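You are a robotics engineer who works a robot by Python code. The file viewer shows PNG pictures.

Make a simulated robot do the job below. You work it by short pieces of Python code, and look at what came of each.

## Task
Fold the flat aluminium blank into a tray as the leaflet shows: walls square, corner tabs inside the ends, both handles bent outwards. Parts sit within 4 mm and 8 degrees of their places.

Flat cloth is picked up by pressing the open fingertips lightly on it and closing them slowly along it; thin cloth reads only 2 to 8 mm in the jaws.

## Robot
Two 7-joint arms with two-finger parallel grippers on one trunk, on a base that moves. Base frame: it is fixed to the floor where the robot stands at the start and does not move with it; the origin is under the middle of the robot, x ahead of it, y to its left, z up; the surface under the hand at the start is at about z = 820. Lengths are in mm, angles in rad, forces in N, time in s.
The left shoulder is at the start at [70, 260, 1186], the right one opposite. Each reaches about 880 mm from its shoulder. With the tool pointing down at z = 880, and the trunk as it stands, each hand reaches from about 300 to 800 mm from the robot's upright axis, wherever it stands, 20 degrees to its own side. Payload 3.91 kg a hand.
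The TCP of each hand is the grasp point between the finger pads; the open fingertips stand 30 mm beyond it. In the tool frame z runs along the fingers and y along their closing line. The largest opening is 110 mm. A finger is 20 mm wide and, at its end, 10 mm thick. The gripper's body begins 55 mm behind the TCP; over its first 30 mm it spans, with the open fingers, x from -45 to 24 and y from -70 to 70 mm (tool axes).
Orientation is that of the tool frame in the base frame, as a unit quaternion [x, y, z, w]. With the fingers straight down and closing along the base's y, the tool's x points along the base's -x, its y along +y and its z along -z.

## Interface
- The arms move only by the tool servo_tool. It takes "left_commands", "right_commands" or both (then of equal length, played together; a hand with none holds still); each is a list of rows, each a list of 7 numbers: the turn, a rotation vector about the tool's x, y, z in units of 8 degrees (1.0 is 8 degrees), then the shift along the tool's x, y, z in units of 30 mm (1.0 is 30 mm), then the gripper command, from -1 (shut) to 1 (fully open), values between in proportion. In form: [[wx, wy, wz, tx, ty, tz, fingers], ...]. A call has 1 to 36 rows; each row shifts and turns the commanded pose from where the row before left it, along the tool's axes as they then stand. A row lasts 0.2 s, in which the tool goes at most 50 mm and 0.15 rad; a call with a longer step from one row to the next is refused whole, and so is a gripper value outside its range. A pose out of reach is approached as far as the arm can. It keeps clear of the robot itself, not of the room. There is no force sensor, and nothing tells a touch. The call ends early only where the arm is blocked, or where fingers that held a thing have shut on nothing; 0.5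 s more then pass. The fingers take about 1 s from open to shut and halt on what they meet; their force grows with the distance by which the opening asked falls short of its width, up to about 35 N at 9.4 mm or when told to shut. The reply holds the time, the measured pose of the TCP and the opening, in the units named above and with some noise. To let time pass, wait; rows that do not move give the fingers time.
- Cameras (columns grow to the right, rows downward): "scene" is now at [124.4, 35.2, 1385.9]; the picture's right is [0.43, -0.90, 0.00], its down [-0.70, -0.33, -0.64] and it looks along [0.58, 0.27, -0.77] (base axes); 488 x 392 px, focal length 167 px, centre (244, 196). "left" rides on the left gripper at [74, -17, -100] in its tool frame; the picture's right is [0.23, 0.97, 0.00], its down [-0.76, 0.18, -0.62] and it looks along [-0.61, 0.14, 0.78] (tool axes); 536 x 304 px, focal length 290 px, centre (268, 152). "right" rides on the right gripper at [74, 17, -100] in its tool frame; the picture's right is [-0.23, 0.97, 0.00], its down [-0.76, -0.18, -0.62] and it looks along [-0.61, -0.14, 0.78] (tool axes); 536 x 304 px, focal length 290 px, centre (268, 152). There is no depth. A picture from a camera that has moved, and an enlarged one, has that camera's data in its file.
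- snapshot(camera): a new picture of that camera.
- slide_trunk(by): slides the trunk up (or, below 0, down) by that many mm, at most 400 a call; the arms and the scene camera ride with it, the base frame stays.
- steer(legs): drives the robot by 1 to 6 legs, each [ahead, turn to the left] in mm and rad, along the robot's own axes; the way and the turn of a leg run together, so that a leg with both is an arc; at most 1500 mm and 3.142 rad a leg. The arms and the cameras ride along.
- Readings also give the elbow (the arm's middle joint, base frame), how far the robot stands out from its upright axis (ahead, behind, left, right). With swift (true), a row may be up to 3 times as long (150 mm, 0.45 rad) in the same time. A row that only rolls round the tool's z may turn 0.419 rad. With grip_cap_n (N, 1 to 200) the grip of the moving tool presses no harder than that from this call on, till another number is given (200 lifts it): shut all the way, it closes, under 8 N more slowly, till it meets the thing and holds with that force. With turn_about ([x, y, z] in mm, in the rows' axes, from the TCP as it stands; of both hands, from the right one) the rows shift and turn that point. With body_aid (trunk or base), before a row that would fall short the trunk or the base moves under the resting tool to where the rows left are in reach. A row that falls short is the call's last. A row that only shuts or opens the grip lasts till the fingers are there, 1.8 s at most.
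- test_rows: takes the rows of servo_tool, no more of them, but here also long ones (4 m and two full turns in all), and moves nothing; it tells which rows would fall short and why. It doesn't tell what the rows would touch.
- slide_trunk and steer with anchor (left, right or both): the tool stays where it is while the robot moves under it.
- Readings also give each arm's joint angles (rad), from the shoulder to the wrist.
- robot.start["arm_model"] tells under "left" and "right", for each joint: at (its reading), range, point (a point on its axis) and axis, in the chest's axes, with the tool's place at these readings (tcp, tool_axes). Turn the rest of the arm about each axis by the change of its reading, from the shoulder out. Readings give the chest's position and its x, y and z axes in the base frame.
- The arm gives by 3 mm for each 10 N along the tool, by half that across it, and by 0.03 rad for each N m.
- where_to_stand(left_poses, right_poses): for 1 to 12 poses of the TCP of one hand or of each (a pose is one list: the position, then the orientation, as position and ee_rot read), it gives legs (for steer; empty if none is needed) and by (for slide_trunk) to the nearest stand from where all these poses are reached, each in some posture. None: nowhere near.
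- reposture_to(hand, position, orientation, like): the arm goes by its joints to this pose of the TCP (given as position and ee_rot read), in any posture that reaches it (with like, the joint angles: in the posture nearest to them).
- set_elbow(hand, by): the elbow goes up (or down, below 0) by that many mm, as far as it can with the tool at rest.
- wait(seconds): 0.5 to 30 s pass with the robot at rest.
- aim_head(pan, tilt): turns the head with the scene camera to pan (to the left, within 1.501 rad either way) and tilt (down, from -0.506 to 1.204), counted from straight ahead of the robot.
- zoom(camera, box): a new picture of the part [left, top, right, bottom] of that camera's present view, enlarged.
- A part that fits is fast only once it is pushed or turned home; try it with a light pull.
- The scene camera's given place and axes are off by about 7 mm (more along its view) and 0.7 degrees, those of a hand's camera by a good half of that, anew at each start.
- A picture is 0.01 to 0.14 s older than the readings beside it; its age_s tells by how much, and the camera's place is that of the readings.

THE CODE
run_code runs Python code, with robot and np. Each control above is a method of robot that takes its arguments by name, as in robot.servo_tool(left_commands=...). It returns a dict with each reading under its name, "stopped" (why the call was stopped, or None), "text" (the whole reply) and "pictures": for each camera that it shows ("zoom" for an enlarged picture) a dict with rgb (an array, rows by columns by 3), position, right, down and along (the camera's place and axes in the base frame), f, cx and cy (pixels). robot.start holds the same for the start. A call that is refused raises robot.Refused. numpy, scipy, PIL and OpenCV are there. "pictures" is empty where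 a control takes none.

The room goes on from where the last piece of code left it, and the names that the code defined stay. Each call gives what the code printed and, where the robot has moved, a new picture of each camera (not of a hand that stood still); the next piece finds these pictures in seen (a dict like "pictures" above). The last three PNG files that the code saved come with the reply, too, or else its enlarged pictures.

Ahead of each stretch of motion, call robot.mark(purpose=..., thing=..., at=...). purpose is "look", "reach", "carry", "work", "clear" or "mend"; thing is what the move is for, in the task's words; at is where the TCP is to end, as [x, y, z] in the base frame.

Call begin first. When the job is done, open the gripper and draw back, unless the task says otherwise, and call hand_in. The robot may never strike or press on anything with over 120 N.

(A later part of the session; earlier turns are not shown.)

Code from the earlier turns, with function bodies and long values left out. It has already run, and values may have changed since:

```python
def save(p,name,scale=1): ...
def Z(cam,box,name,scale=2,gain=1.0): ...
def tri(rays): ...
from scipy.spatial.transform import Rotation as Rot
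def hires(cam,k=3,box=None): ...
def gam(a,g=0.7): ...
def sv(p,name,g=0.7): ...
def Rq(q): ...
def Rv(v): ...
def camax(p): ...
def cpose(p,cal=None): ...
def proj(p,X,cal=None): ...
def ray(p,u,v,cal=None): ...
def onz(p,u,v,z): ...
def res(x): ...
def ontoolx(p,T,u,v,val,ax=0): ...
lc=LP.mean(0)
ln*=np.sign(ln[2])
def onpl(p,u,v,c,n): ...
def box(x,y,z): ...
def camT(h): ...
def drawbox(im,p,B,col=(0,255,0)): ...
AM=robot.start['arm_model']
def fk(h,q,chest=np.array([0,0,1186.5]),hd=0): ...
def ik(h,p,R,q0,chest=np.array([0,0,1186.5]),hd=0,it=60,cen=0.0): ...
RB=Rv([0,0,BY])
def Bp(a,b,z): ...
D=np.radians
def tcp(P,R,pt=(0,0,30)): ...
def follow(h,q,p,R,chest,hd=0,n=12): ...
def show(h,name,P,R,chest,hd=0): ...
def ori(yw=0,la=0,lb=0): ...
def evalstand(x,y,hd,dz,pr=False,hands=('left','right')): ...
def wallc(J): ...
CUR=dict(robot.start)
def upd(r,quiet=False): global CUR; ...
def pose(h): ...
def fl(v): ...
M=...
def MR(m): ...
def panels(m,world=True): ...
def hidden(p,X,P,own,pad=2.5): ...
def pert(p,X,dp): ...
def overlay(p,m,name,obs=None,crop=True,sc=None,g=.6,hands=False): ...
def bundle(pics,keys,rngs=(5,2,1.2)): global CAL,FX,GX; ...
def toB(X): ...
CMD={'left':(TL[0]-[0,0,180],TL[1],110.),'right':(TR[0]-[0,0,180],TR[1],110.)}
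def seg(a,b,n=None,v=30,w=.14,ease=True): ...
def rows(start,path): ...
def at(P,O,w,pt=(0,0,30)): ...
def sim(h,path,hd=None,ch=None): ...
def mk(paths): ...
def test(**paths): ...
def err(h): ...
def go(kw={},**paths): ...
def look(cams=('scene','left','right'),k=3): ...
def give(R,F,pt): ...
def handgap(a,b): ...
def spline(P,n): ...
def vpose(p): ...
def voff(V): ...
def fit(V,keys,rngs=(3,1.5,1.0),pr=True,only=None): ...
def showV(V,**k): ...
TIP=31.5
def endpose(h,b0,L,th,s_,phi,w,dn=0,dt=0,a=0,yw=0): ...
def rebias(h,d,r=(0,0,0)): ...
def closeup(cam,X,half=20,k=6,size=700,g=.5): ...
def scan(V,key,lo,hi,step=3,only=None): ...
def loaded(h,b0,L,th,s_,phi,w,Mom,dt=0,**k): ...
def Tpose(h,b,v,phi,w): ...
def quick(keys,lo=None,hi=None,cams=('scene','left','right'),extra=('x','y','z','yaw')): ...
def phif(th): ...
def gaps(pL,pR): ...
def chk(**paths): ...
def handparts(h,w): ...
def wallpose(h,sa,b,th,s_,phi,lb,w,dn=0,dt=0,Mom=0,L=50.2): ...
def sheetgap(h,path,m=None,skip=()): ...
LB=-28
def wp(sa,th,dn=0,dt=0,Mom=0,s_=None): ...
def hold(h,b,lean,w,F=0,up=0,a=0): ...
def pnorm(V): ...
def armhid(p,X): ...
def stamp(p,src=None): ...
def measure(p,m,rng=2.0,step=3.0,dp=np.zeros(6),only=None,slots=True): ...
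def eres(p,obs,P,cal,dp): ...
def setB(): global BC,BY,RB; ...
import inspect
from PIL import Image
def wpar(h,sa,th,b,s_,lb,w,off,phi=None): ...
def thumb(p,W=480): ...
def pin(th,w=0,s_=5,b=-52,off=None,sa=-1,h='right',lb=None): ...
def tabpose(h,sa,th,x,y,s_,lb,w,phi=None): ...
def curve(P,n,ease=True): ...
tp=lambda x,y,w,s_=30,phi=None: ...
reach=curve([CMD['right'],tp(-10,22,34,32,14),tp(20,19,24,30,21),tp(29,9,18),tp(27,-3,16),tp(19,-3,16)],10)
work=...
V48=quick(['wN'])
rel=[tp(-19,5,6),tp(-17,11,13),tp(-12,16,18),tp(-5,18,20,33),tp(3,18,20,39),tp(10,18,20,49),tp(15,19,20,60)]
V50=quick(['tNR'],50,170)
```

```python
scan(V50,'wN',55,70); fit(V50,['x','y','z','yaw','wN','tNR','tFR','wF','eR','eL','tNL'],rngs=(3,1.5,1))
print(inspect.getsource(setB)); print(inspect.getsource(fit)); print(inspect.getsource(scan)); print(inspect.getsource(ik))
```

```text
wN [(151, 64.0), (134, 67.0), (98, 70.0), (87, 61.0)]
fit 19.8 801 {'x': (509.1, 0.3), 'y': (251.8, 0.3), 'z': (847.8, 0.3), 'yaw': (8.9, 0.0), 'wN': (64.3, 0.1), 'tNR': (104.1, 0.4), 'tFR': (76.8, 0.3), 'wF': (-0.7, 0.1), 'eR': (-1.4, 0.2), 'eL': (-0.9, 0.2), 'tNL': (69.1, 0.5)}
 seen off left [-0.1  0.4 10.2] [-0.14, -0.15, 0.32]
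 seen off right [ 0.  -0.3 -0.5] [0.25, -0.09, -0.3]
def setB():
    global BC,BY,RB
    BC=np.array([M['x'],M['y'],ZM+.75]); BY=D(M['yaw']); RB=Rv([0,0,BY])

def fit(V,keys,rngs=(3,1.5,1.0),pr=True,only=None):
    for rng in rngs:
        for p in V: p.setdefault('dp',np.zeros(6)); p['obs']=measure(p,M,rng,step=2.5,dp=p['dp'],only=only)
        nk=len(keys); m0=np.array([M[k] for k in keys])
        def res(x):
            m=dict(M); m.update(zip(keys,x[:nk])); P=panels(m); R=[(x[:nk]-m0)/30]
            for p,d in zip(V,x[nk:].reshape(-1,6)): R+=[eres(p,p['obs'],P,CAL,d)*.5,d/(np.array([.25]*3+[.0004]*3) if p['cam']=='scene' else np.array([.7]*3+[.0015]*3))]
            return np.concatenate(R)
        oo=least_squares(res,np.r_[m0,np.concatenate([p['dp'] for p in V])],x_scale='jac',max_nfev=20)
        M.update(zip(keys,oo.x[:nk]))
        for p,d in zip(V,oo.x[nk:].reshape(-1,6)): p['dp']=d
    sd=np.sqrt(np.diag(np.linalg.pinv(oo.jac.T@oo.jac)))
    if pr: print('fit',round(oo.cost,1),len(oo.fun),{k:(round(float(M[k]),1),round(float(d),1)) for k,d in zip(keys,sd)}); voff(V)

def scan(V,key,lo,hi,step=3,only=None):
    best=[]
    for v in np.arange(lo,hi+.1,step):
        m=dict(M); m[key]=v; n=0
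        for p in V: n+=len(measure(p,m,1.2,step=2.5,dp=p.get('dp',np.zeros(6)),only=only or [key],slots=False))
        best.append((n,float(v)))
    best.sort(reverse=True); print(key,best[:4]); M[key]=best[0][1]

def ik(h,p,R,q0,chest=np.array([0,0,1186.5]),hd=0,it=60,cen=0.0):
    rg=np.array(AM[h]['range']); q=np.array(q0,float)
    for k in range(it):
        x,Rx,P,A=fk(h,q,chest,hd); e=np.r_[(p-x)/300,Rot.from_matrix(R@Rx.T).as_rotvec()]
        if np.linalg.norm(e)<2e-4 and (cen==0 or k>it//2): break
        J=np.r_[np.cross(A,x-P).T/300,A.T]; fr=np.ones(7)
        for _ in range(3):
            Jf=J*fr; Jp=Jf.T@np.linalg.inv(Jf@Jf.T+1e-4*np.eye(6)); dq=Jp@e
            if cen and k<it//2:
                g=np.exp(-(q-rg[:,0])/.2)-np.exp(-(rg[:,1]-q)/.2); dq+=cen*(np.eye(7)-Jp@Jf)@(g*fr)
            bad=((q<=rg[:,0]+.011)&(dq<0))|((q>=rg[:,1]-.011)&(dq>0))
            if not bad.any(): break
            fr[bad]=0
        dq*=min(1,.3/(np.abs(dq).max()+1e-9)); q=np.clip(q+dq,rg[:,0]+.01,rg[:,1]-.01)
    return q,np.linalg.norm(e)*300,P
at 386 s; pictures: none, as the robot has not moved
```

```python
print(np.round(AM['left']['range'],2).tolist()); print(np.round(AM['right']['range'],2).tolist())
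LN=10
def cp(h,sa,th,x=-30,y=2,w=0,s_=34,ln_=None,phi=None): return tabpose(h,sa,th,x,y,s_,(LN if ln_ is None else ln_)*(1 if h=='left' else -1),w,phi)
for sa in (-1,1):
    PP={}
    for h in ('left','right'):
        PP[h]=seg(CMD[h],cp(h,sa,60),10)+[cp(h,sa,t) for t in range(65,141,5)]
        for n in (10,16,22,24,26): sim(h,PP[h][:n])
    print(gaps(PP['left'][9:],PP['right'][9:]))
    key='wN' if sa<0 else 'wF'
    ms=[dict(M,eL=90,eR=90,hL=90,hR=90,wN=90,wF=90,tNL=100,tNR=100,tFL=100,tFR=100)|{key:t,'t'+key[1]+'L':172,'t'+key[1]+'R':172} for t in range(60,141,5)]
    for h in PP: print(h,sheetgap(h,PP[h][9:],ms,skip=('tipp','tipm')))
```

```text
[[-1.15, 2.97], [-0.4, 2.57], [-2.57, 2.57], [0.03, 2.51], [-1.47, 1.47], [-2.01, 2.01], [-3.0, 3.0]]
[[-1.15, 2.97], [-0.4, 2.57], [-2.57, 2.57], [0.03, 2.51], [-1.47, 1.47], [-2.01, 2.01], [-3.0, 3.0]]
sim left 10 q [2.11, 0.41, -1.85, 2.09, -0.98, -0.07, 1.33] err 0.0 wall 28 leaflet 112 lowest 840 elb [ 151.4  519.4 1183.3]
sim left 16 q [2.11, 0.16, -1.95, 1.48, -1.16, 0.65, 1.04] err 0.0 wall 28 leaflet 112 lowest 840 elb [ 210.2  447.3 1191.8]
sim left 22 q [2.13, -0.19, -2.56, 1.06, -0.73, 1.5, 1.14] err 44.0 wall 28 leaflet 112 lowest 840 elb [ 273.9  324.2 1167. ]
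sim left 24 q [2.1, -0.22, -2.56, 0.98, -0.73, 1.67, 1.18] err 81.9 wall 28 leaflet 112 lowest 840 elb [ 265.4  347.5 1173.8]
sim left 26 q [1.83, -0.12, -2.56, 0.7, 0.43, 2.0, 2.32] err 94.2 wall 28 leaflet 71 lowest 840 elb [ 289.7  380.4 1075.7]
sim right 10 q [2.21, 0.09, -1.82, 2.19, -1.33, -0.06, -0.77] err 0.0 wall 470 leaflet 188 lowest 870 elb [ 456.4  -54.5 1227.5]
sim right 16 q [2.1, 0.28, -1.78, 1.8, -1.21, 0.42, -1.21] err 0.0 wall 465 leaflet 178 lowest 870 elb [ 504.7 -109.9 1187.3]
sim right 22 q [1.99, 0.21, -1.95, 1.28, -1.27, 1.01, -1.61] err 0.0 wall 457 leaflet 114 lowest 869 elb [ 512.1  -74.  1149.4]
sim right 24 q [1.98, 0.1, -2.17, 1.08, -1.28, 1.33, -1.79] err 0.1 wall 438 leaflet 77 lowest 864 elb [ 500.   -37.3 1140.4]
sim right 26 q [1.95, -0.01, -2.46, 0.95, -1.11, 1.69, -1.8] err 0.1 wall 431 leaflet 31 lowest 859 elb [ 488.8   -5.2 1123.7]
[31, 31, 31, 31, 31, 31, 31, 31, 31, 31, 31, 31, 31, 31, 31, 31, 31]
left ['9 finm/wN', '9 finm/wN', '10 finm/wN', '10 finm/wN', '10 finm/wN', '10 finm/wN', '10 finm/wN', '10 finm/wN', '9 finp/hL', '8 finp/eL', '7 finp/hL', '6 finp/hL', '5 finp/hL', '4 finp/eL', '3 finp/eL', '2 finp/eL', '0 finp/tFL']
right ['10 finm/wN', '10 finm/wN', '10 finm/wN', '10 finm/wN', '10 finm/wN', '10 finm/wN', '10 finm/wN', '10 finm/wN', '9 finp/eR', '8 finp/hR', '7 finp/eR', '6 finp/eR', '5 finp/hR', '4 finp/hR', '3 finp/eR', '1 finp/hR', '0 finp/tFR']
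sim left 10 q [2.03, -0.22, -2.56, 0.72, -0.47, 1.67, 1.37] err 111.6 wall 148 leaflet 67 lowest 840 elb [ 277.6  350.6 1145.2]
sim left 16 q [2.08, -0.16, -2.34, 0.87, -1.02, 1.05, 0.82] err 111.6 wall 148 leaflet 67 lowest 840 elb [ 268.9  348.2 1166.2]
sim left 22 q [2.07, 0.27, -1.94, 1.69, -0.88, 0.06, 1.11] err 111.6 wall 67 leaflet 67 lowest 840 elb [ 193.5  485.2 1173.1]
sim left 24 q [2.04, 0.34, -1.95, 1.86, -0.81, -0.21, 1.13] err 111.6 wall 45 leaflet 67 lowest 840 elb [ 181.   505.6 1163.2]
sim left 26 q [2.0, 0.38, -1.97, 2.0, -0.72, -0.48, 1.1] err 111.6 wall 28 leaflet 67 lowest 840 elb [ 174.6  521.8 1146. ]
sim right 10 q [2.01, -0.03, -2.56, 0.81, -0.88, 1.54, -1.68] err 8.1 wall 428 leaflet 34 lowest 870 elb [ 486.5  -24.4 1155.1]
sim right 16 q [2.15, 0.21, -2.08, 1.45, -1.06, 0.6, -1.49] err 8.1 wall 428 leaflet 34 lowest 870 elb [ 491.3  -89.1 1199.2]
sim right 22 q [2.24, 0.17, -2.07, 1.93, -1.08, -0.05, -1.12] err 8.1 wall 428 leaflet 34 lowest 869 elb [ 468.3  -83.2 1228.9]
sim right 24 q [2.25, 0.08, -2.1, 2.05, -1.15, -0.25, -0.96] err 8.1 wall 428 leaflet 34 lowest 864 elb [ 452.2  -55.3 1233.1]
sim right 26 q [2.25, -0.05, -2.16, 2.13, -1.25, -0.42, -0.74] err 8.1 wall 428 leaflet 34 lowest 859 elb [ 428.2  -12.9 1230.1]
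[31, 31, 31, 31, 31, 31, 31, 31, 31, 31, 31, 31, 31, 31, 31, 31, 31]
left ['11 finm/wF', '10 finp/wF', '10 finp/wF', '10 finp/wF', '10 finp/wF', '10 finp/wF', '10 finm/wF', '10 finm/wF', '9 finm/hL', '8 finm/eL', '7 finm/eL', '6 finm/eL', '5 finm/hL', '4 finm/hL', '3 finm/eL', '2 finm/eL', '0 finm/eL']
right ['10 finp/wF', '10 finp/wF', '10 finp/wF', '10 finp/wF', '10 finp/wF', '10 finm/wF', '10 finm/wF', '10 finm/wF', '9 finm/hR', '7 finm/eR', '6 finm/hR', '6 finm/hR', '5 finm/eR', '4 finm/eR', '3 finm/hR', '2 finm/hR', '0 finm/eR']
at 386 s; pictures: none, as the robot has not moved
```

```python
tp=lambda x,y,w,s_=30,phi=None: tabpose('right',-1,65,x,y,s_,LB,w,phi)
reach=curve([CMD['right'],tp(-12,17,20,66),tp(-30,16,19,60),tp(-39,15,18,46),tp(-37,15,18,37)],7)
work=[tp(-32,15,18,37),tp(-27,15,18,37),tp(-24,15,18,37)]
chk(right=reach+work); print(sheetgap('right',reach+work))
robot.mark(purpose='work',thing='corner tab of the near long wall',at=fl(work[-1][0]))
go(right=reach+work)
V51=quick(['tNR'],60,100); fit(V51,['x','y','z','yaw','wN','tNR'],rngs=(2,1)); showV(V51[2:])
```

```text
sim right 10 q [2.1, 0.4, -1.75, 2.32, -1.14, -0.26, -0.97] err 0.0 wall 525 leaflet 180 lowest 867 elb [ 515.6 -152.9 1182.8]
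  [(-67, -100, 57), (-70, -90, 58), (-70, -78, 58), (-69, -66, 55), (-66, -57, 48), (-62, -54, 39), (-59, -56, 32), (-59, -61, 32), (-59, -66, 32), (-59, -69, 32)]
gaps [100, 94, 83, 73, 66, 59, 56, 60, 63, 65]
every row is in reach
['15 tipm/wN', '13 tipm/wN', '7 tipm/wN', '3 tipm/wN', '2 tipm/wN', '2 tipm/wN', '2 tipm/wN', '0 tipp/tNR', '0 tipp/tNR', '0 tipp/tNR']
left [532.5, 254.4, 881.8] w 15.4 q [1.92, 0.054, -1.929, 1.14, -0.927, 0.819, 0.983] elb [254.2, 426.9, 1126.8]
right [453.4, 161.1, 904.7] w 19.7 q [2.101, 0.4, -1.752, 2.327, -1.141, -0.264, -0.949] elb [520.0, -147.0, 1184.9]
t 388.0 [-1.9, 0.9, 0.494] [-2.4, 0.3, 1006.0] [676.0, 284.0, 331.0, 449.0]
 off left [-0.2  0.6 11.2] [-0.2 -0.3  0.3]
 off right [0.5 1.4 0.2] [ 0.3 -0.2 -0.3]
tNR [(16, 87.0), (16, 84.0), (16, 78.0), (16, 75.0)]
fit 24.9 610 {'x': (508.4, 0.4), 'y': (251.5, 0.3), 'z': (848.1, 0.4), 'yaw': (8.9, 0.1), 'tNR': (79.3, 1.9)}
 seen off left [-0.8  0.3 10.5] [-0.17, -0.14, 0.29]
 seen off right [-0.6  0.5 -0.6] [0.18, -0.15, -0.4]
fit 15.7 610 {'x': (509.0, 0.4), 'y': (251.7, 0.3), 'z': (848.0, 0.4), 'yaw': (8.9, 0.1), 'wN': (63.7, 0.1), 'tNR': (79.5, 1.9)}
 seen off left [-0.2  0.4 10.4] [-0.17, -0.16, 0.3]
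 seen off right [-0.5  0.6 -0.2] [0.17, -0.17, -0.37]
at 388 s; pictures: scene, right, a.png
```

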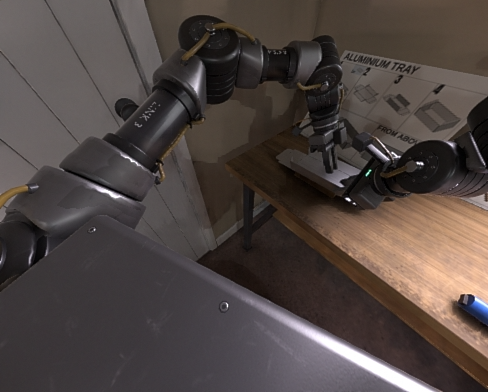

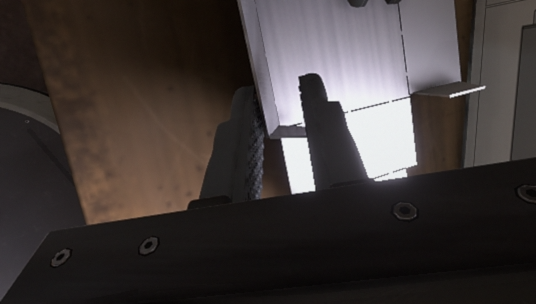

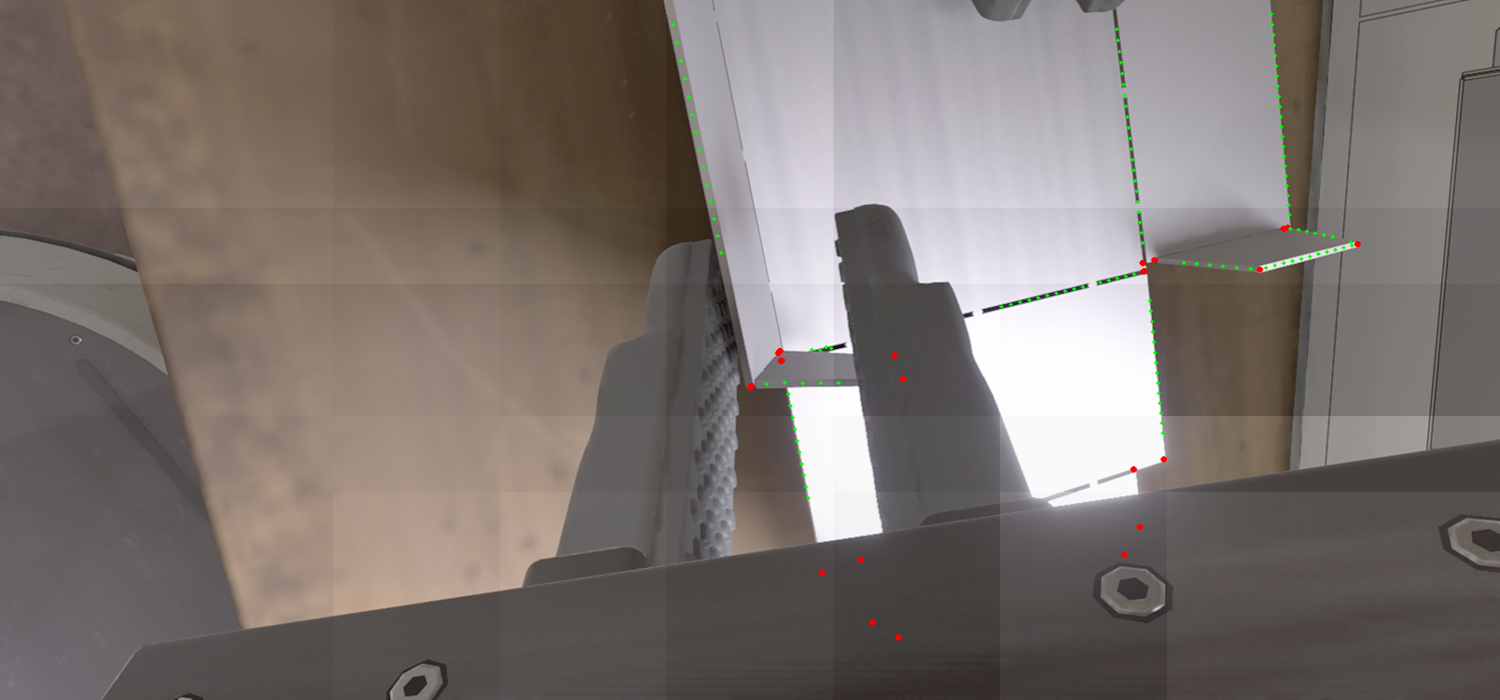

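```python
upd(robot.wait(seconds=12),True)
back=[tp(-29,16,22,37),tp(-36,20,28,38),tp(-41,25,34,39)]
robot.mark(purpose='clear',thing='corner tab of the near long wall',at=fl(back[-1][0]))
go(right=back)
V52=quick(['tNR'],70,115); fit(V52,['x','y','z','yaw','wN','tNR'],rngs=(2,1)); showV(V52[2:])
```

```text
left [532.4, 254.1, 881.8] w 15.4 q [1.92, 0.054, -1.93, 1.138, -0.927, 0.819, 0.981] elb [254.2, 426.9, 1126.8]
right [451.1, 178.1, 907.7] w 33.5 q [2.098, 0.358, -1.745, 2.278, -1.145, -0.257, -0.953] elb [515.7, -134.7, 1185.6]
t 401.0 [-1.9, 0.9, 0.494] [-2.5, 0.4, 1005.9] [676.0, 284.0, 331.0, 434.0]
 off left [-0.4  0.3 11.2] [-0.2 -0.2  0.2]
 off right [-0.2  1.5  0.6] [ 0.2 -0.3 -0.3]
tNR [(35, 82.0), (35, 79.0), (26, 76.0), (23, 85.0)]
fit 16.1 619 {'x': (509.2, 0.3), 'y': (251.8, 0.3), 'z': (847.8, 0.3), 'yaw': (8.9, 0.1), 'tNR': (82.0, 0.8)}
 seen off left [ 0.   0.7 10.2] [-0.16, -0.13, 0.26]
 seen off right [-0.4  0.7  0.1] [0.19, -0.26, -0.26]
fit 16.9 620 {'x': (509.2, 0.3), 'y': (251.8, 0.3), 'z': (847.8, 0.3), 'yaw': (8.9, 0.1), 'wN': (63.7, 0.1), 'tNR': (82.0, 0.8)}
 seen off left [ 0.   0.7 10.2] [-0.16, -0.13, 0.26]
 seen off right [-0.4  0.7  0.1] [0.2, -0.26, -0.26]
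at 401 s; pictures: scene, right, a.png
```

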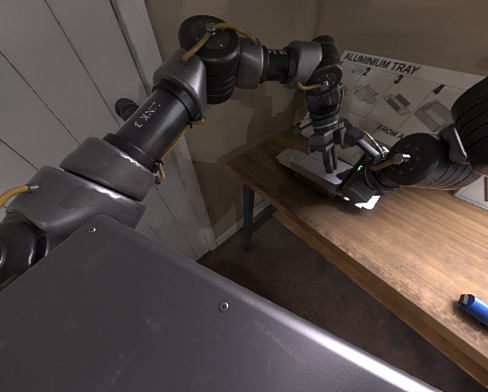

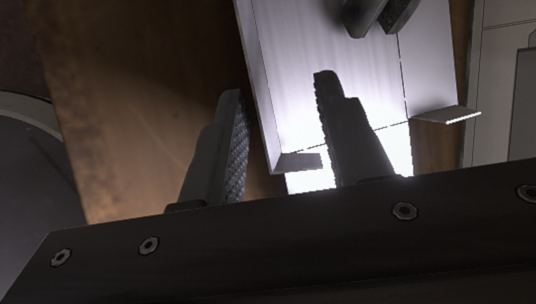

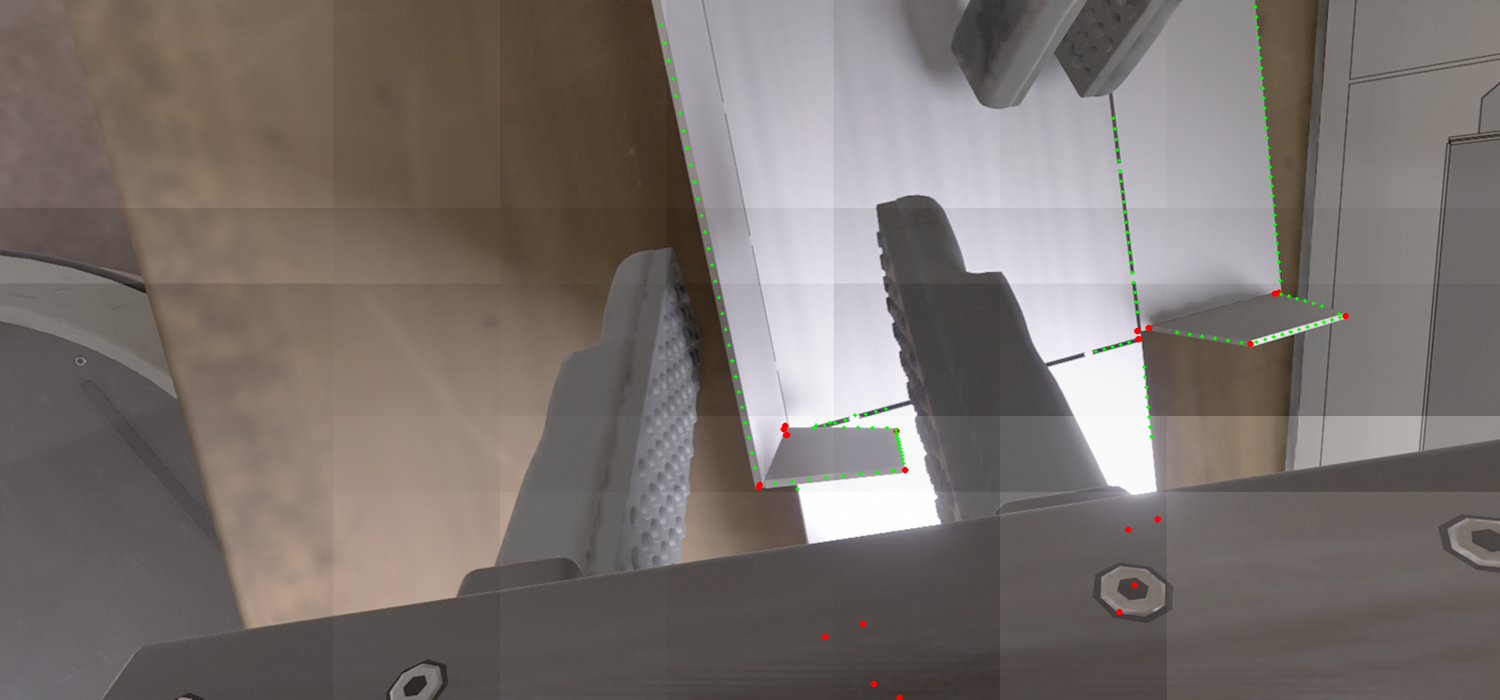

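```python
tp=lambda x,y,w,s_=30,phi=None: tabpose('right',-1,64,x,y,s_,LB,w,phi)
reach=curve([CMD['right'],tp(-28,29,34,38),tp(0,29,34,35),tp(9,24,30,33),tp(8,16,20,32)],6)
work=[tp(2,15,18,32),tp(-4,15,18,32)]+[tp(-4,15,18,32)]*5
back=[tp(3,16,18,34),tp(10,18,20,44),tp(15,19,20,58)]
chk(right=reach+work+back); print(sheetgap('right',reach))
robot.mark(purpose='work',thing='corner tab of the near long wall',at=fl(work[-1][0]))
go(right=reach+work)
V53=quick(['tNR'],90,125)
robot.mark(purpose='clear',thing='corner tab of the near long wall',at=fl(back[-1][0]))
go(right=back)
V54=quick(['tNR'],70,115); fit(V54,['x','y','z','yaw','wN','tNR'],rngs=(2,1)); showV(V54[2:])
```

```text
sim right 16 q [2.17, 0.5, -1.73, 2.43, -1.16, -0.21, -0.94] err 0.1 wall 529 leaflet 166 lowest 862 elb [ 509.7 -194.4 1198.3]
  [(-56, -58, 35), (-54, -68, 35), (-53, -78, 34), (-53, -89, 33), (-54, -99, 31), (-57, -101, 27), (-57, -95, 27), (-57, -89, 27), (-57, -89, 27), (-57, -89, 27), (-57, -89, 27), (-57, -89, 27), (-57, -89, 27), (-57, -96, 29), (-61, -103, 39), (-66, -108, 52)]
gaps [52, 59, 67, 74, 82, 85, 81, 76, 76, 76, 76, 76, 76, 82, 93, 104]
every row is in reach
['6 tipm/wN', '4 tipm/wN', '4 tipm/wN', '4 tipm/tNR', '5 tipp/tNR', '5 tipp/tNR']
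left [532.4, 254.1, 881.8] w 15.4 q [1.92, 0.052, -1.93, 1.138, -0.927, 0.82, 0.981] elb [254.2, 426.9, 1126.8]
right [458.0, 141.2, 899.1] w 17.9 q [2.108, 0.438, -1.772, 2.384, -1.15, -0.297, -0.944] elb [521.0, -162.7, 1182.5]
t 403.6 [-1.9, 0.9, 0.494] [-2.4, 0.2, 1005.7] [676.0, 284.0, 331.0, 464.0]
 off left [-0.4  0.3 11.2] [-0.1 -0.2  0.2]
 off right [ 0.8  1.  -0.5] [-0.  -0.4 -0.3]
tNR [(48, 111.0), (44, 114.0), (38, 117.0), (38, 108.0)]
fit 46.0 686 {'x': (508.7, 0.3), 'y': (251.5, 0.3), 'z': (847.7, 0.3), 'yaw': (8.9, 0.1), 'tNR': (110.0, 0.5)}
 seen off left [-0.5  0.5 10.1] [-0.12, -0.09, 0.24]
 seen off right [-0.3  1.1 -0.2] [0.05, -0.25, -0.41]
left [532.4, 254.0, 881.8] w 15.4 q [1.922, 0.052, -1.93, 1.138, -0.927, 0.82, 0.981] elb [254.2, 426.9, 1126.8]
right [451.9, 120.3, 924.0] w 20.7 q [2.175, 0.496, -1.733, 2.435, -1.159, -0.209, -0.923] elb [513.3, -189.9, 1199.8]
t 404.7 [-1.9, 0.9, 0.494] [-2.4, 0.2, 1005.7] [676.0, 284.0, 331.0, 483.0]
 off left [-0.4  0.2 11.2] [-0.1 -0.2  0.2]
 off right [ 0.4  0.3 -0.3] [ 0.   0.  -0.4]
tNR [(58, 103.0), (54, 106.0), (44, 109.0), (42, 100.0)]
fit 48.0 790 {'x': (508.7, 0.3), 'y': (251.7, 0.3), 'z': (847.5, 0.3), 'yaw': (8.9, 0.0), 'tNR': (104.3, 0.4)}
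 seen off left [-0.4  0.6 10. ] [-0.12, -0.09, 0.24]
 seen off right [-0.   0.5 -0.4] [0.26, 0.08, -0.29]
fit 19.8 790 {'x': (509.1, 0.3), 'y': (251.8, 0.3), 'z': (847.6, 0.3), 'yaw': (8.9, 0.0), 'wN': (62.7, 0.1), 'tNR': (103.9, 0.4)}
 seen off left [-0.1  0.6 10. ] [-0.12, -0.12, 0.22]
 seen off right [ 0.1  0.5 -0.2] [0.25, 0.04, -0.29]
at 405 s; pictures: scene, right, a.png
```

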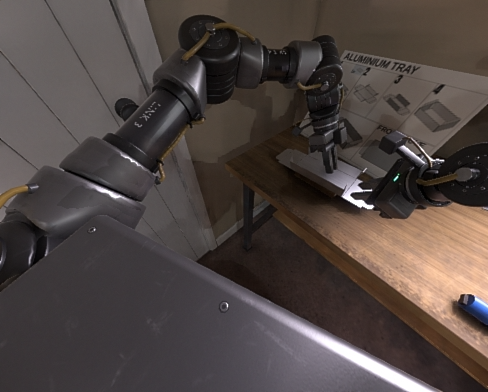

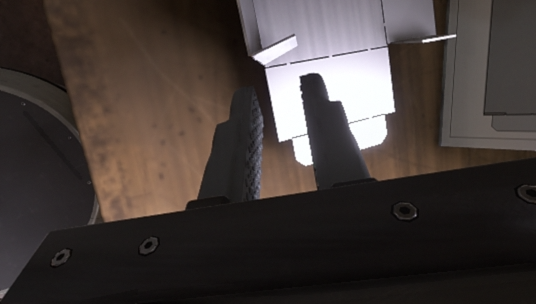

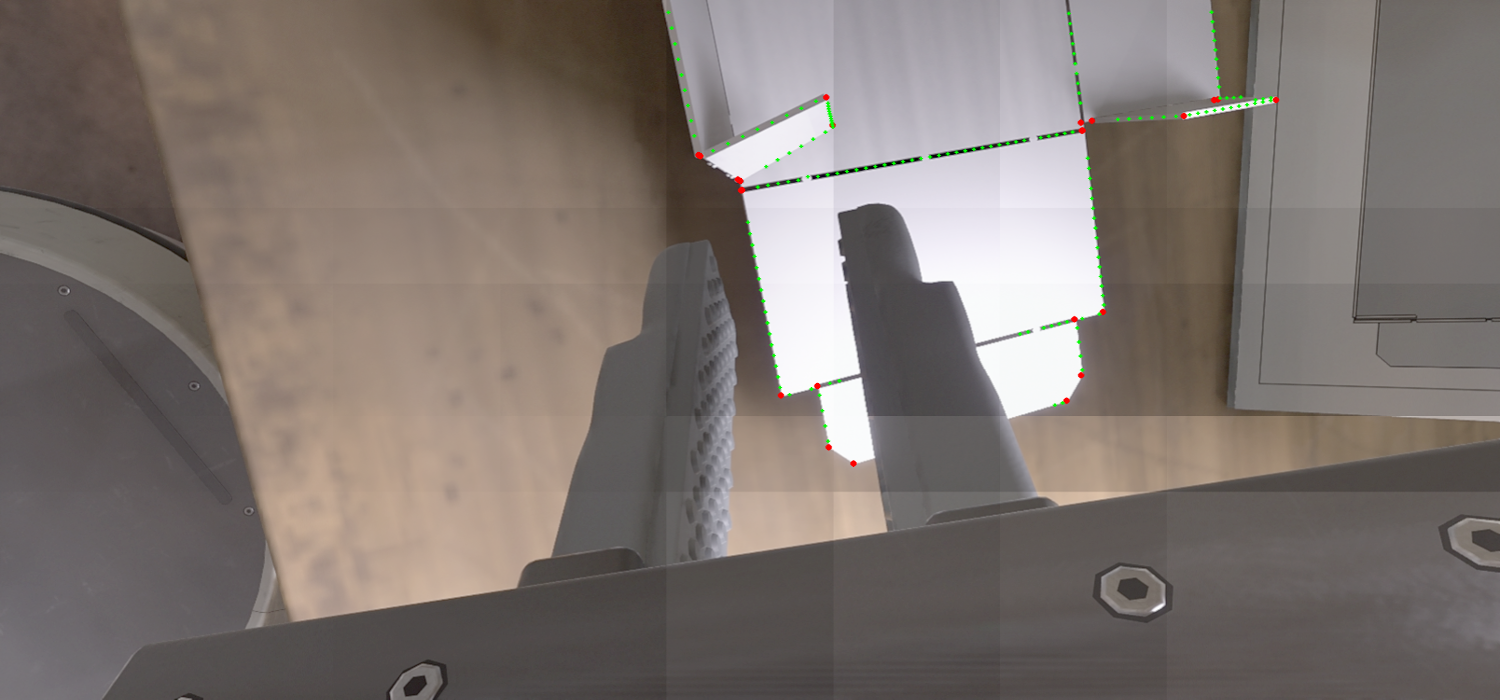

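```python
def lw(sa,th,dn=0,dt=0,Mom=0,phi=0,w=20,s_=13,b=45,lb=22): return wallpose('left',sa,b,th,s_,phi,lb,w,dn,dt,Mom)
for phi in (5,0,-8):
    print('far',phi); P=seg(CMD['left'],lw(1,36,phi=phi),8); sim('left',P); sim('left',P+[lw(1,t,phi=phi) for t in range(40,160,8)])
for phi in (0,8):
    print('near',phi); P=seg(CMD['left'],lw(-1,60,phi=phi),8); sim('left',P); sim('left',P+[lw(-1,t,phi=phi) for t in range(64,160,8)])
for lb in (28,15,5):
  for phi in (27,15):
    print('tabNL',lb,phi); P=seg(CMD['left'],wpar('left',-1,63,93,28,lb,14,-1.5,phi),10); sim('left',P)
for phi in (30,25):
    P=seg(CMD['right'],wallpose('right',1,-55,0,13,phi,LB,44,-8),14); sim('right',P)
print(CUR['left_elbow'])
```

```text
far 5
sim left 8 q [1.92, -0.24, -2.56, 0.54, -0.62, 1.44, 1.08] err 0.0 wall 140 leaflet 79 lowest 841 elb [ 294.8  333.5 1106.3]
sim left 23 q [2.07, 0.02, -2.19, 1.13, -0.86, 1.01, 1.04] err 0.0 wall 140 leaflet 79 lowest 841 elb [ 245.2  408.6 1170. ]
far 0
sim left 8 q [1.95, -0.19, -2.38, 0.63, -0.86, 1.23, 0.87] err 0.0 wall 138 leaflet 79 lowest 841 elb [ 287.9  345.2 1120.9]
sim left 23 q [2.01, 0.1, -1.99, 1.2, -1.03, 0.8, 0.94] err 0.0 wall 122 leaflet 79 lowest 841 elb [ 237.8  435.8 1156.6]
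far -8
sim left 8 q [1.97, -0.03, -2.11, 0.91, -0.9, 0.86, 0.86] err 0.0 wall 135 leaflet 78 lowest 841 elb [ 265.7  395.  1138.5]
sim left 23 q [2.01, 0.2, -1.92, 1.4, -0.94, 0.59, 1.02] err 0.0 wall 87 leaflet 78 lowest 841 elb [ 216.9  468.  1156.7]
near 0
sim left 8 q [2.05, 0.29, -1.84, 1.6, -1.04, 0.65, 1.14] err 0.0 wall 61 leaflet 113 lowest 842 elb [ 191.9  490.7 1167.9]
sim left 20 q [2.02, 0.15, -1.95, 1.3, -1.03, 0.76, 0.99] err 0.1 wall 61 leaflet 113 lowest 842 elb [ 228.2  449.9 1158.7]
near 8
sim left 8 q [2.04, 0.36, -1.8, 1.74, -0.99, 0.48, 1.18] err 0.0 wall 40 leaflet 113 lowest 842 elb [ 175.1  509.8 1165.6]
sim left 20 q [2.01, 0.24, -1.88, 1.48, -0.97, 0.55, 1.05] err 0.1 wall 40 leaflet 113 lowest 842 elb [ 208.6  479.4 1155.9]
tabNL 28 27
sim left 10 q [1.97, 0.64, -1.79, 1.97, -0.79, 0.18, 1.01] err 0.0 wall -39 leaflet 111 lowest 840 elb [ 103.1  581.2 1125.6]
tabNL 28 15
sim left 10 q [2.0, 0.54, -1.82, 1.79, -0.88, 0.42, 1.04] err 0.0 wall -15 leaflet 111 lowest 841 elb [ 130.   560.  1138.9]
tabNL 15 27
sim left 10 q [2.08, 0.5, -1.85, 2.01, -0.93, 0.06, 1.18] err 0.0 wall 0 leaflet 111 lowest 840 elb [ 131.4  544.9 1166.8]
tabNL 15 15
sim left 10 q [2.09, 0.42, -1.87, 1.82, -1.0, 0.33, 1.14] err 0.0 wall 25 leaflet 111 lowest 841 elb [ 153.5  522.3 1176.2]
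tabNL 5 27
sim left 10 q [2.15, 0.37, -1.89, 2.02, -1.04, 0.0, 1.32] err 0.0 wall 42 leaflet 111 lowest 840 elb [ 156.5  506.  1195.4]
tabNL 5 15
sim left 10 q [2.15, 0.3, -1.92, 1.82, -1.08, 0.28, 1.22] err 0.0 wall 65 leaflet 111 lowest 841 elb [ 173.8  484.9 1200.4]
sim right 14 q [1.86, 0.19, -2.09, 0.85, -1.05, 1.18, -1.76] err 0.1 wall 500 leaflet -2 lowest 827 elb [ 526.5  -63.6 1096.8]
sim right 14 q [1.86, 0.25, -1.99, 0.97, -1.06, 1.0, -1.74] err 0.0 wall 507 leaflet 6 lowest 828 elb [ 532.8  -84.4 1100.5]
[254.2, 426.9, 1126.8]
at 405 s; pictures: none, as the robot has not moved
```

```python
def leaf(h,P):
    p,R,w=P; return sorted([(round(float(((B@R.T+p-lc)@ln).min())),n) for n,B in handparts(h,w).items()])[:3]
print(toB(lc),ln@RB)
for b in (-70,-55,-40,-25):
    for phi in (28,22,16):
        for lb in (-28,-15):
            print(b,phi,lb,leaf('right',wallpose('right',1,b,0,11,phi,lb,44,-5)))
V=look(('scene',)); Image.fromarray(gam(V[0]['rgb'],.55)).save('a.png')
```

```text
[184.9 -15.9  21.2] [-0.8  0.2  0.5]
-70 28 -28 [(2, 'house'), (5, 'rail'), (8, 'wrist')]
-70 28 -15 [(8, 'house'), (9, 'rail'), (19, 'wrist')]
-70 22 -28 [(11, 'house'), (12, 'rail'), (24, 'wrist')]
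-70 22 -15 [(17, 'house'), (17, 'rail'), (30, 'finp')]
-70 16 -28 [(18, 'rail'), (19, 'house'), (30, 'finp')]
-70 16 -15 [(25, 'rail'), (26, 'house'), (30, 'tipp')]
-55 28 -28 [(5, 'house'), (8, 'rail'), (11, 'wrist')]
-55 28 -15 [(11, 'house'), (12, 'rail'), (22, 'wrist')]
-55 22 -28 [(14, 'house'), (15, 'rail'), (27, 'wrist')]
-55 22 -15 [(20, 'house'), (20, 'rail'), (33, 'finp')]
-55 16 -28 [(21, 'rail'), (22, 'house'), (33, 'finp')]
-55 16 -15 [(28, 'rail'), (29, 'house'), (33, 'tipp')]
-40 28 -28 [(8, 'house'), (11, 'rail'), (14, 'wrist')]
-40 28 -15 [(14, 'house'), (15, 'rail'), (25, 'wrist')]
-40 22 -28 [(17, 'house'), (18, 'rail'), (30, 'wrist')]
-40 22 -15 [(23, 'house'), (23, 'rail'), (36, 'finp')]
-40 16 -28 [(25, 'house'), (25, 'rail'), (36, 'finp')]
-40 16 -15 [(31, 'rail'), (32, 'house'), (36, 'tipp')]
-25 28 -28 [(11, 'house'), (14, 'rail'), (17, 'wrist')]
-25 28 -15 [(17, 'house'), (18, 'rail'), (28, 'wrist')]
-25 22 -28 [(20, 'house'), (21, 'rail'), (33, 'wrist')]
-25 22 -15 [(26, 'house'), (26, 'rail'), (39, 'finp')]
-25 16 -28 [(28, 'house'), (28, 'rail'), (39, 'finp')]
-25 16 -15 [(34, 'rail'), (35, 'house'), (39, 'tipp')]
at 405 s; pictures: a.png
```

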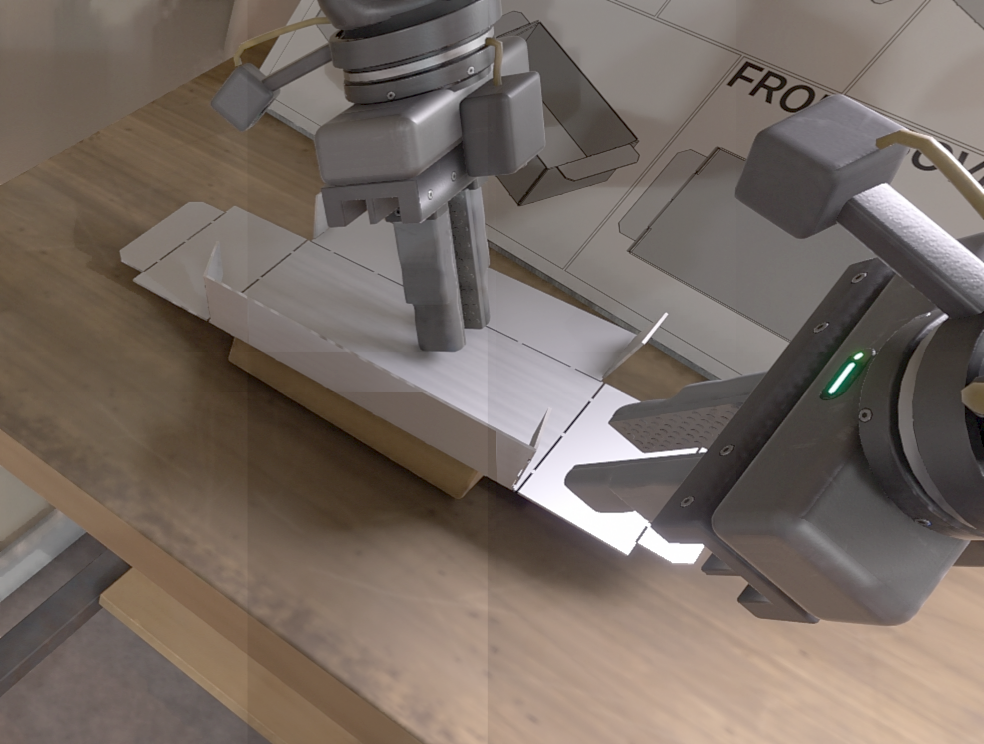

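```python
M['x'],M['y']=509.4,251.8; setB()
tp=lambda x,y,w,s_=30,phi=None: tabpose('right',-1,63,x,y,s_,LB,w,phi)
P2=wpar('right',-1,63,-93.5,28,LB,14,-1.5); P3=wpar('right',-1,63,-93.5,28,LB,1,-.5); P3=(P3[0],P3[1],0)
pa=curve([CMD['right'],tp(-12,17,20,65),tp(-30,16,19,60),tp(-38,15,18,47),tp(-34,14,16,38),tp(-18,13,15,37),P2],12)+seg(P2,P3,3,ease=False)+[P3]*14
chk(right=pa); print(sheetgap('right',pa[:12]))
def fp(b,z,w=0,a=69,la=0,lb=-28): return at((a,b,z),(-90,la,lb),w,(-10,0,TIP))
pb=curve([P3,wpar('right',-1,63,-96,42,LB,20,-3),fp(-92,56,20,-45,-18),fp(-76,48,6,25,-5),fp(-70,28,0,62),fp(-77,15)],11)
pc=[fp(-85,14),fp(-92,13),fp(-98,9),fp(-101,2),fp(-101,-6)]+[fp(-101,-6)]*10
sv=CMD['right']; CMD['right']=P3; sim('right',pb+pc); print(sheetgap('right',pb,dict(M,tNR=35))); print(gaps([CMD['left']],pb+pc)); CMD['right']=sv
```

```text
sim right 29 q [2.12, 0.42, -1.76, 2.4, -1.16, -0.3, -0.92] err 0.0 wall 527 leaflet 180 lowest 867 elb [ 513.6 -159.5 1188. ]
  [(-68, -102, 54), (-70, -95, 56), (-72, -87, 57), (-72, -79, 57), (-71, -69, 55), (-69, -61, 51), (-66, -55, 43), (-61, -57, 34), (-60, -63, 32), (-60, -73, 31), (-60, -80, 32), (-61, -85, 32), (-62, -85, 31), (-64, -85, 31), (-65, -85, 30), (-65, -85, 30), (-65, -85, 30), (-65, -85, 30), (-65, -85, 30), (-65, -85, 30), (-65, -85, 30), (-65, -85, 30), (-65, -85, 30), (-65, -85, 30), (-65, -85, 30), (-65, -85, 30), (-65, -85, 30), (-65, -85, 30), (-65, -85, 30)]
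gaps [101, 97, 92, 84, 76, 70, 64, 60, 63, 70, 75, 79, 81, 83, 85, 85, 85, 85, 85, 85, 85, 85, 85, 85, 85, 85, 85, 85, 85]
every row is in reach
['15 tipm/wN', '13 tipm/wN', '11 tipm/wN', '7 tipm/wN', '4 tipm/wN', '3 tipm/wN', '3 tipm/wN', '2 tipm/wN', '0 tipp/tNR', '0 tipp/tNR', '0 tipp/tNR', '0 tipp/tNR']
sim right 26 q [1.92, 0.56, -1.81, 1.63, -0.99, 0.34, -1.59] err 0.0 wall 526 leaflet 46 lowest 843 elb [ 546.4 -199.1 1114. ]
['3 tipp/tNR', '5 tipm/tNR', '8 tipm/tNR', '16 tipm/tNR', '32 tipm/tNR', '50 tipm/base', '38 tipp/tFR', '28 tipp/tFR', '22 tipp/tFR', '17 tipm/tFR', '7 tipm/tFR']
[89, 88, 82, 75, 69, 62, 57, 51, 44, 43, 45, 51, 56, 60, 61, 60, 60, 60, 60, 60, 60, 60, 60, 60, 60, 60]
at 405 s; pictures: scene
```

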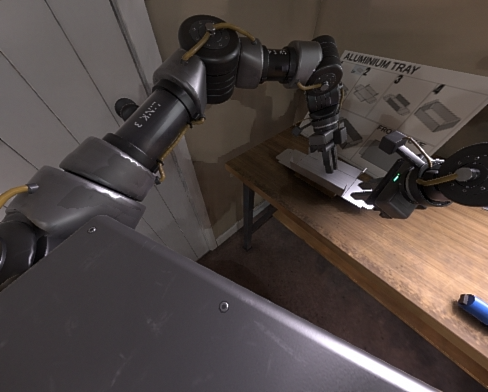

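```python
robot.mark(purpose='work',thing='corner tab of the near long wall',at=fl(P3[0]))
go(right=pa)
chk(right=pb+pc)
robot.mark(purpose='work',thing='corner tab of the far long wall',at=fl(pc[-1][0]))
go(right=pb+pc)
M['tNR']=35; M['tFR']=-10
V55=quick(['tNR'],5,70); scan(V55,'wF',-20,3,2); scan(V55,'tFR',-30,20); fit(V55,['x','y','z','yaw','wN','tNR','wF','tFR'],rngs=(2.5,1.5,1)); showV(V55[:1]+V55[2:])
```

```text
left [532.4, 253.9, 881.8] w 15.4 q [1.918, 0.054, -1.93, 1.14, -0.927, 0.819, 0.981] elb [259.8, 426.8, 1126.4]
right [447.9, 142.5, 902.1] w 0.4 q [2.121, 0.412, -1.768, 2.41, -1.161, -0.309, -0.902] elb [517.8, -155.8, 1189.2]
t 410.6 [-1.9, 0.9, 0.494] [-1.8, -2.1, 1007.6] [676.0, 284.0, 331.0, 457.0]
 off left [-0.4  0.1 11.2] [-0.2 -0.2  0.2]
 off right [-0.2  1.   0.2] [ 0.  -0.1  0.1]
sim right 26 q [1.92, 0.55, -1.82, 1.63, -0.98, 0.34, -1.59] err 0.0 wall 526 leaflet 46 lowest 843 elb [ 547.1 -199.3 1115.6]
  [(-66, -88, 42), (-61, -87, 54), (-48, -84, 62), (-32, -81, 61), (-14, -76, 59), (5, -72, 57), (23, -68, 54), (40, -64, 49), (55, -62, 40), (64, -63, 31), (69, -69, 21), (69, -77, 20), (69, -84, 19), (69, -90, 15), (69, -93, 8), (69, -93, 0), (69, -93, 0), (69, -93, 0), (69, -93, 0), (69, -93, 0), (69, -93, 0), (69, -93, 0), (69, -93, 0), (69, -93, 0), (69, -93, 0), (69, -93, 0)]
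gaps [86, 86, 79, 70, 63, 57, 52, 46, 39, 38, 40, 47, 53, 58, 60, 61, 61, 61, 61, 61, 61, 61, 61, 61, 61, 61]
every row is in reach
left [532.3, 253.9, 881.8] w 15.6 q [1.92, 0.056, -1.929, 1.141, -0.925, 0.817, 0.981] elb [257.1, 428.0, 1126.1]
right [594.5, 158.1, 876.0] w 0.2 q [1.922, 0.564, -1.812, 1.641, -0.991, 0.335, -1.59] elb [552.3, -197.8, 1112.0]
t 415.9 [-1.9, 0.9, 0.494] [-1.6, -1.2, 1005.8] [676.0, 284.0, 331.0, 512.0]
 off left [-0.5  0.1 11.2] [-0.3 -0.4  0.2]
 off right [0.6 1.3 0.9] [-0.1 -0.3  0.3]
tNR [(52, 29.0), (51, 32.0), (49, 26.0), (42, 23.0)]
fit 68.7 772 {'x': (509.4, 0.3), 'y': (251.2, 0.3), 'z': (847.4, 0.3), 'yaw': (8.9, 0.0), 'tNR': (28.8, 0.5)}
 seen off left [ 0.3  1.  10.4] [-0.24, -0.48, 0.17]
 seen off right [1.9 0.1 1.2] [-0.15, -0.28, 0.07]
wF [(87, -2.0), (64, 0.0), (56, 2.0), (42, -4.0)]
tFR [(16, -12.0), (16, -15.0), (16, -18.0), (15, -3.0)]
fit 20.0 779 {'x': (509.2, 0.3), 'y': (251.3, 0.3), 'z': (847.4, 0.3), 'yaw': (8.8, 0.0), 'wN': (63.7, 0.1), 'tNR': (28.0, 0.5), 'wF': (-2.2, 0.1), 'tFR': (-15.9, 1.3)}
 seen off left [-0.1  0.4  9.9] [-0.25, -0.25, 0.18]
 seen off right [1.5 0.2 1. ] [-0.15, -0.27, 0.07]
at 416 s; pictures: scene, right, a.png, b.png
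```

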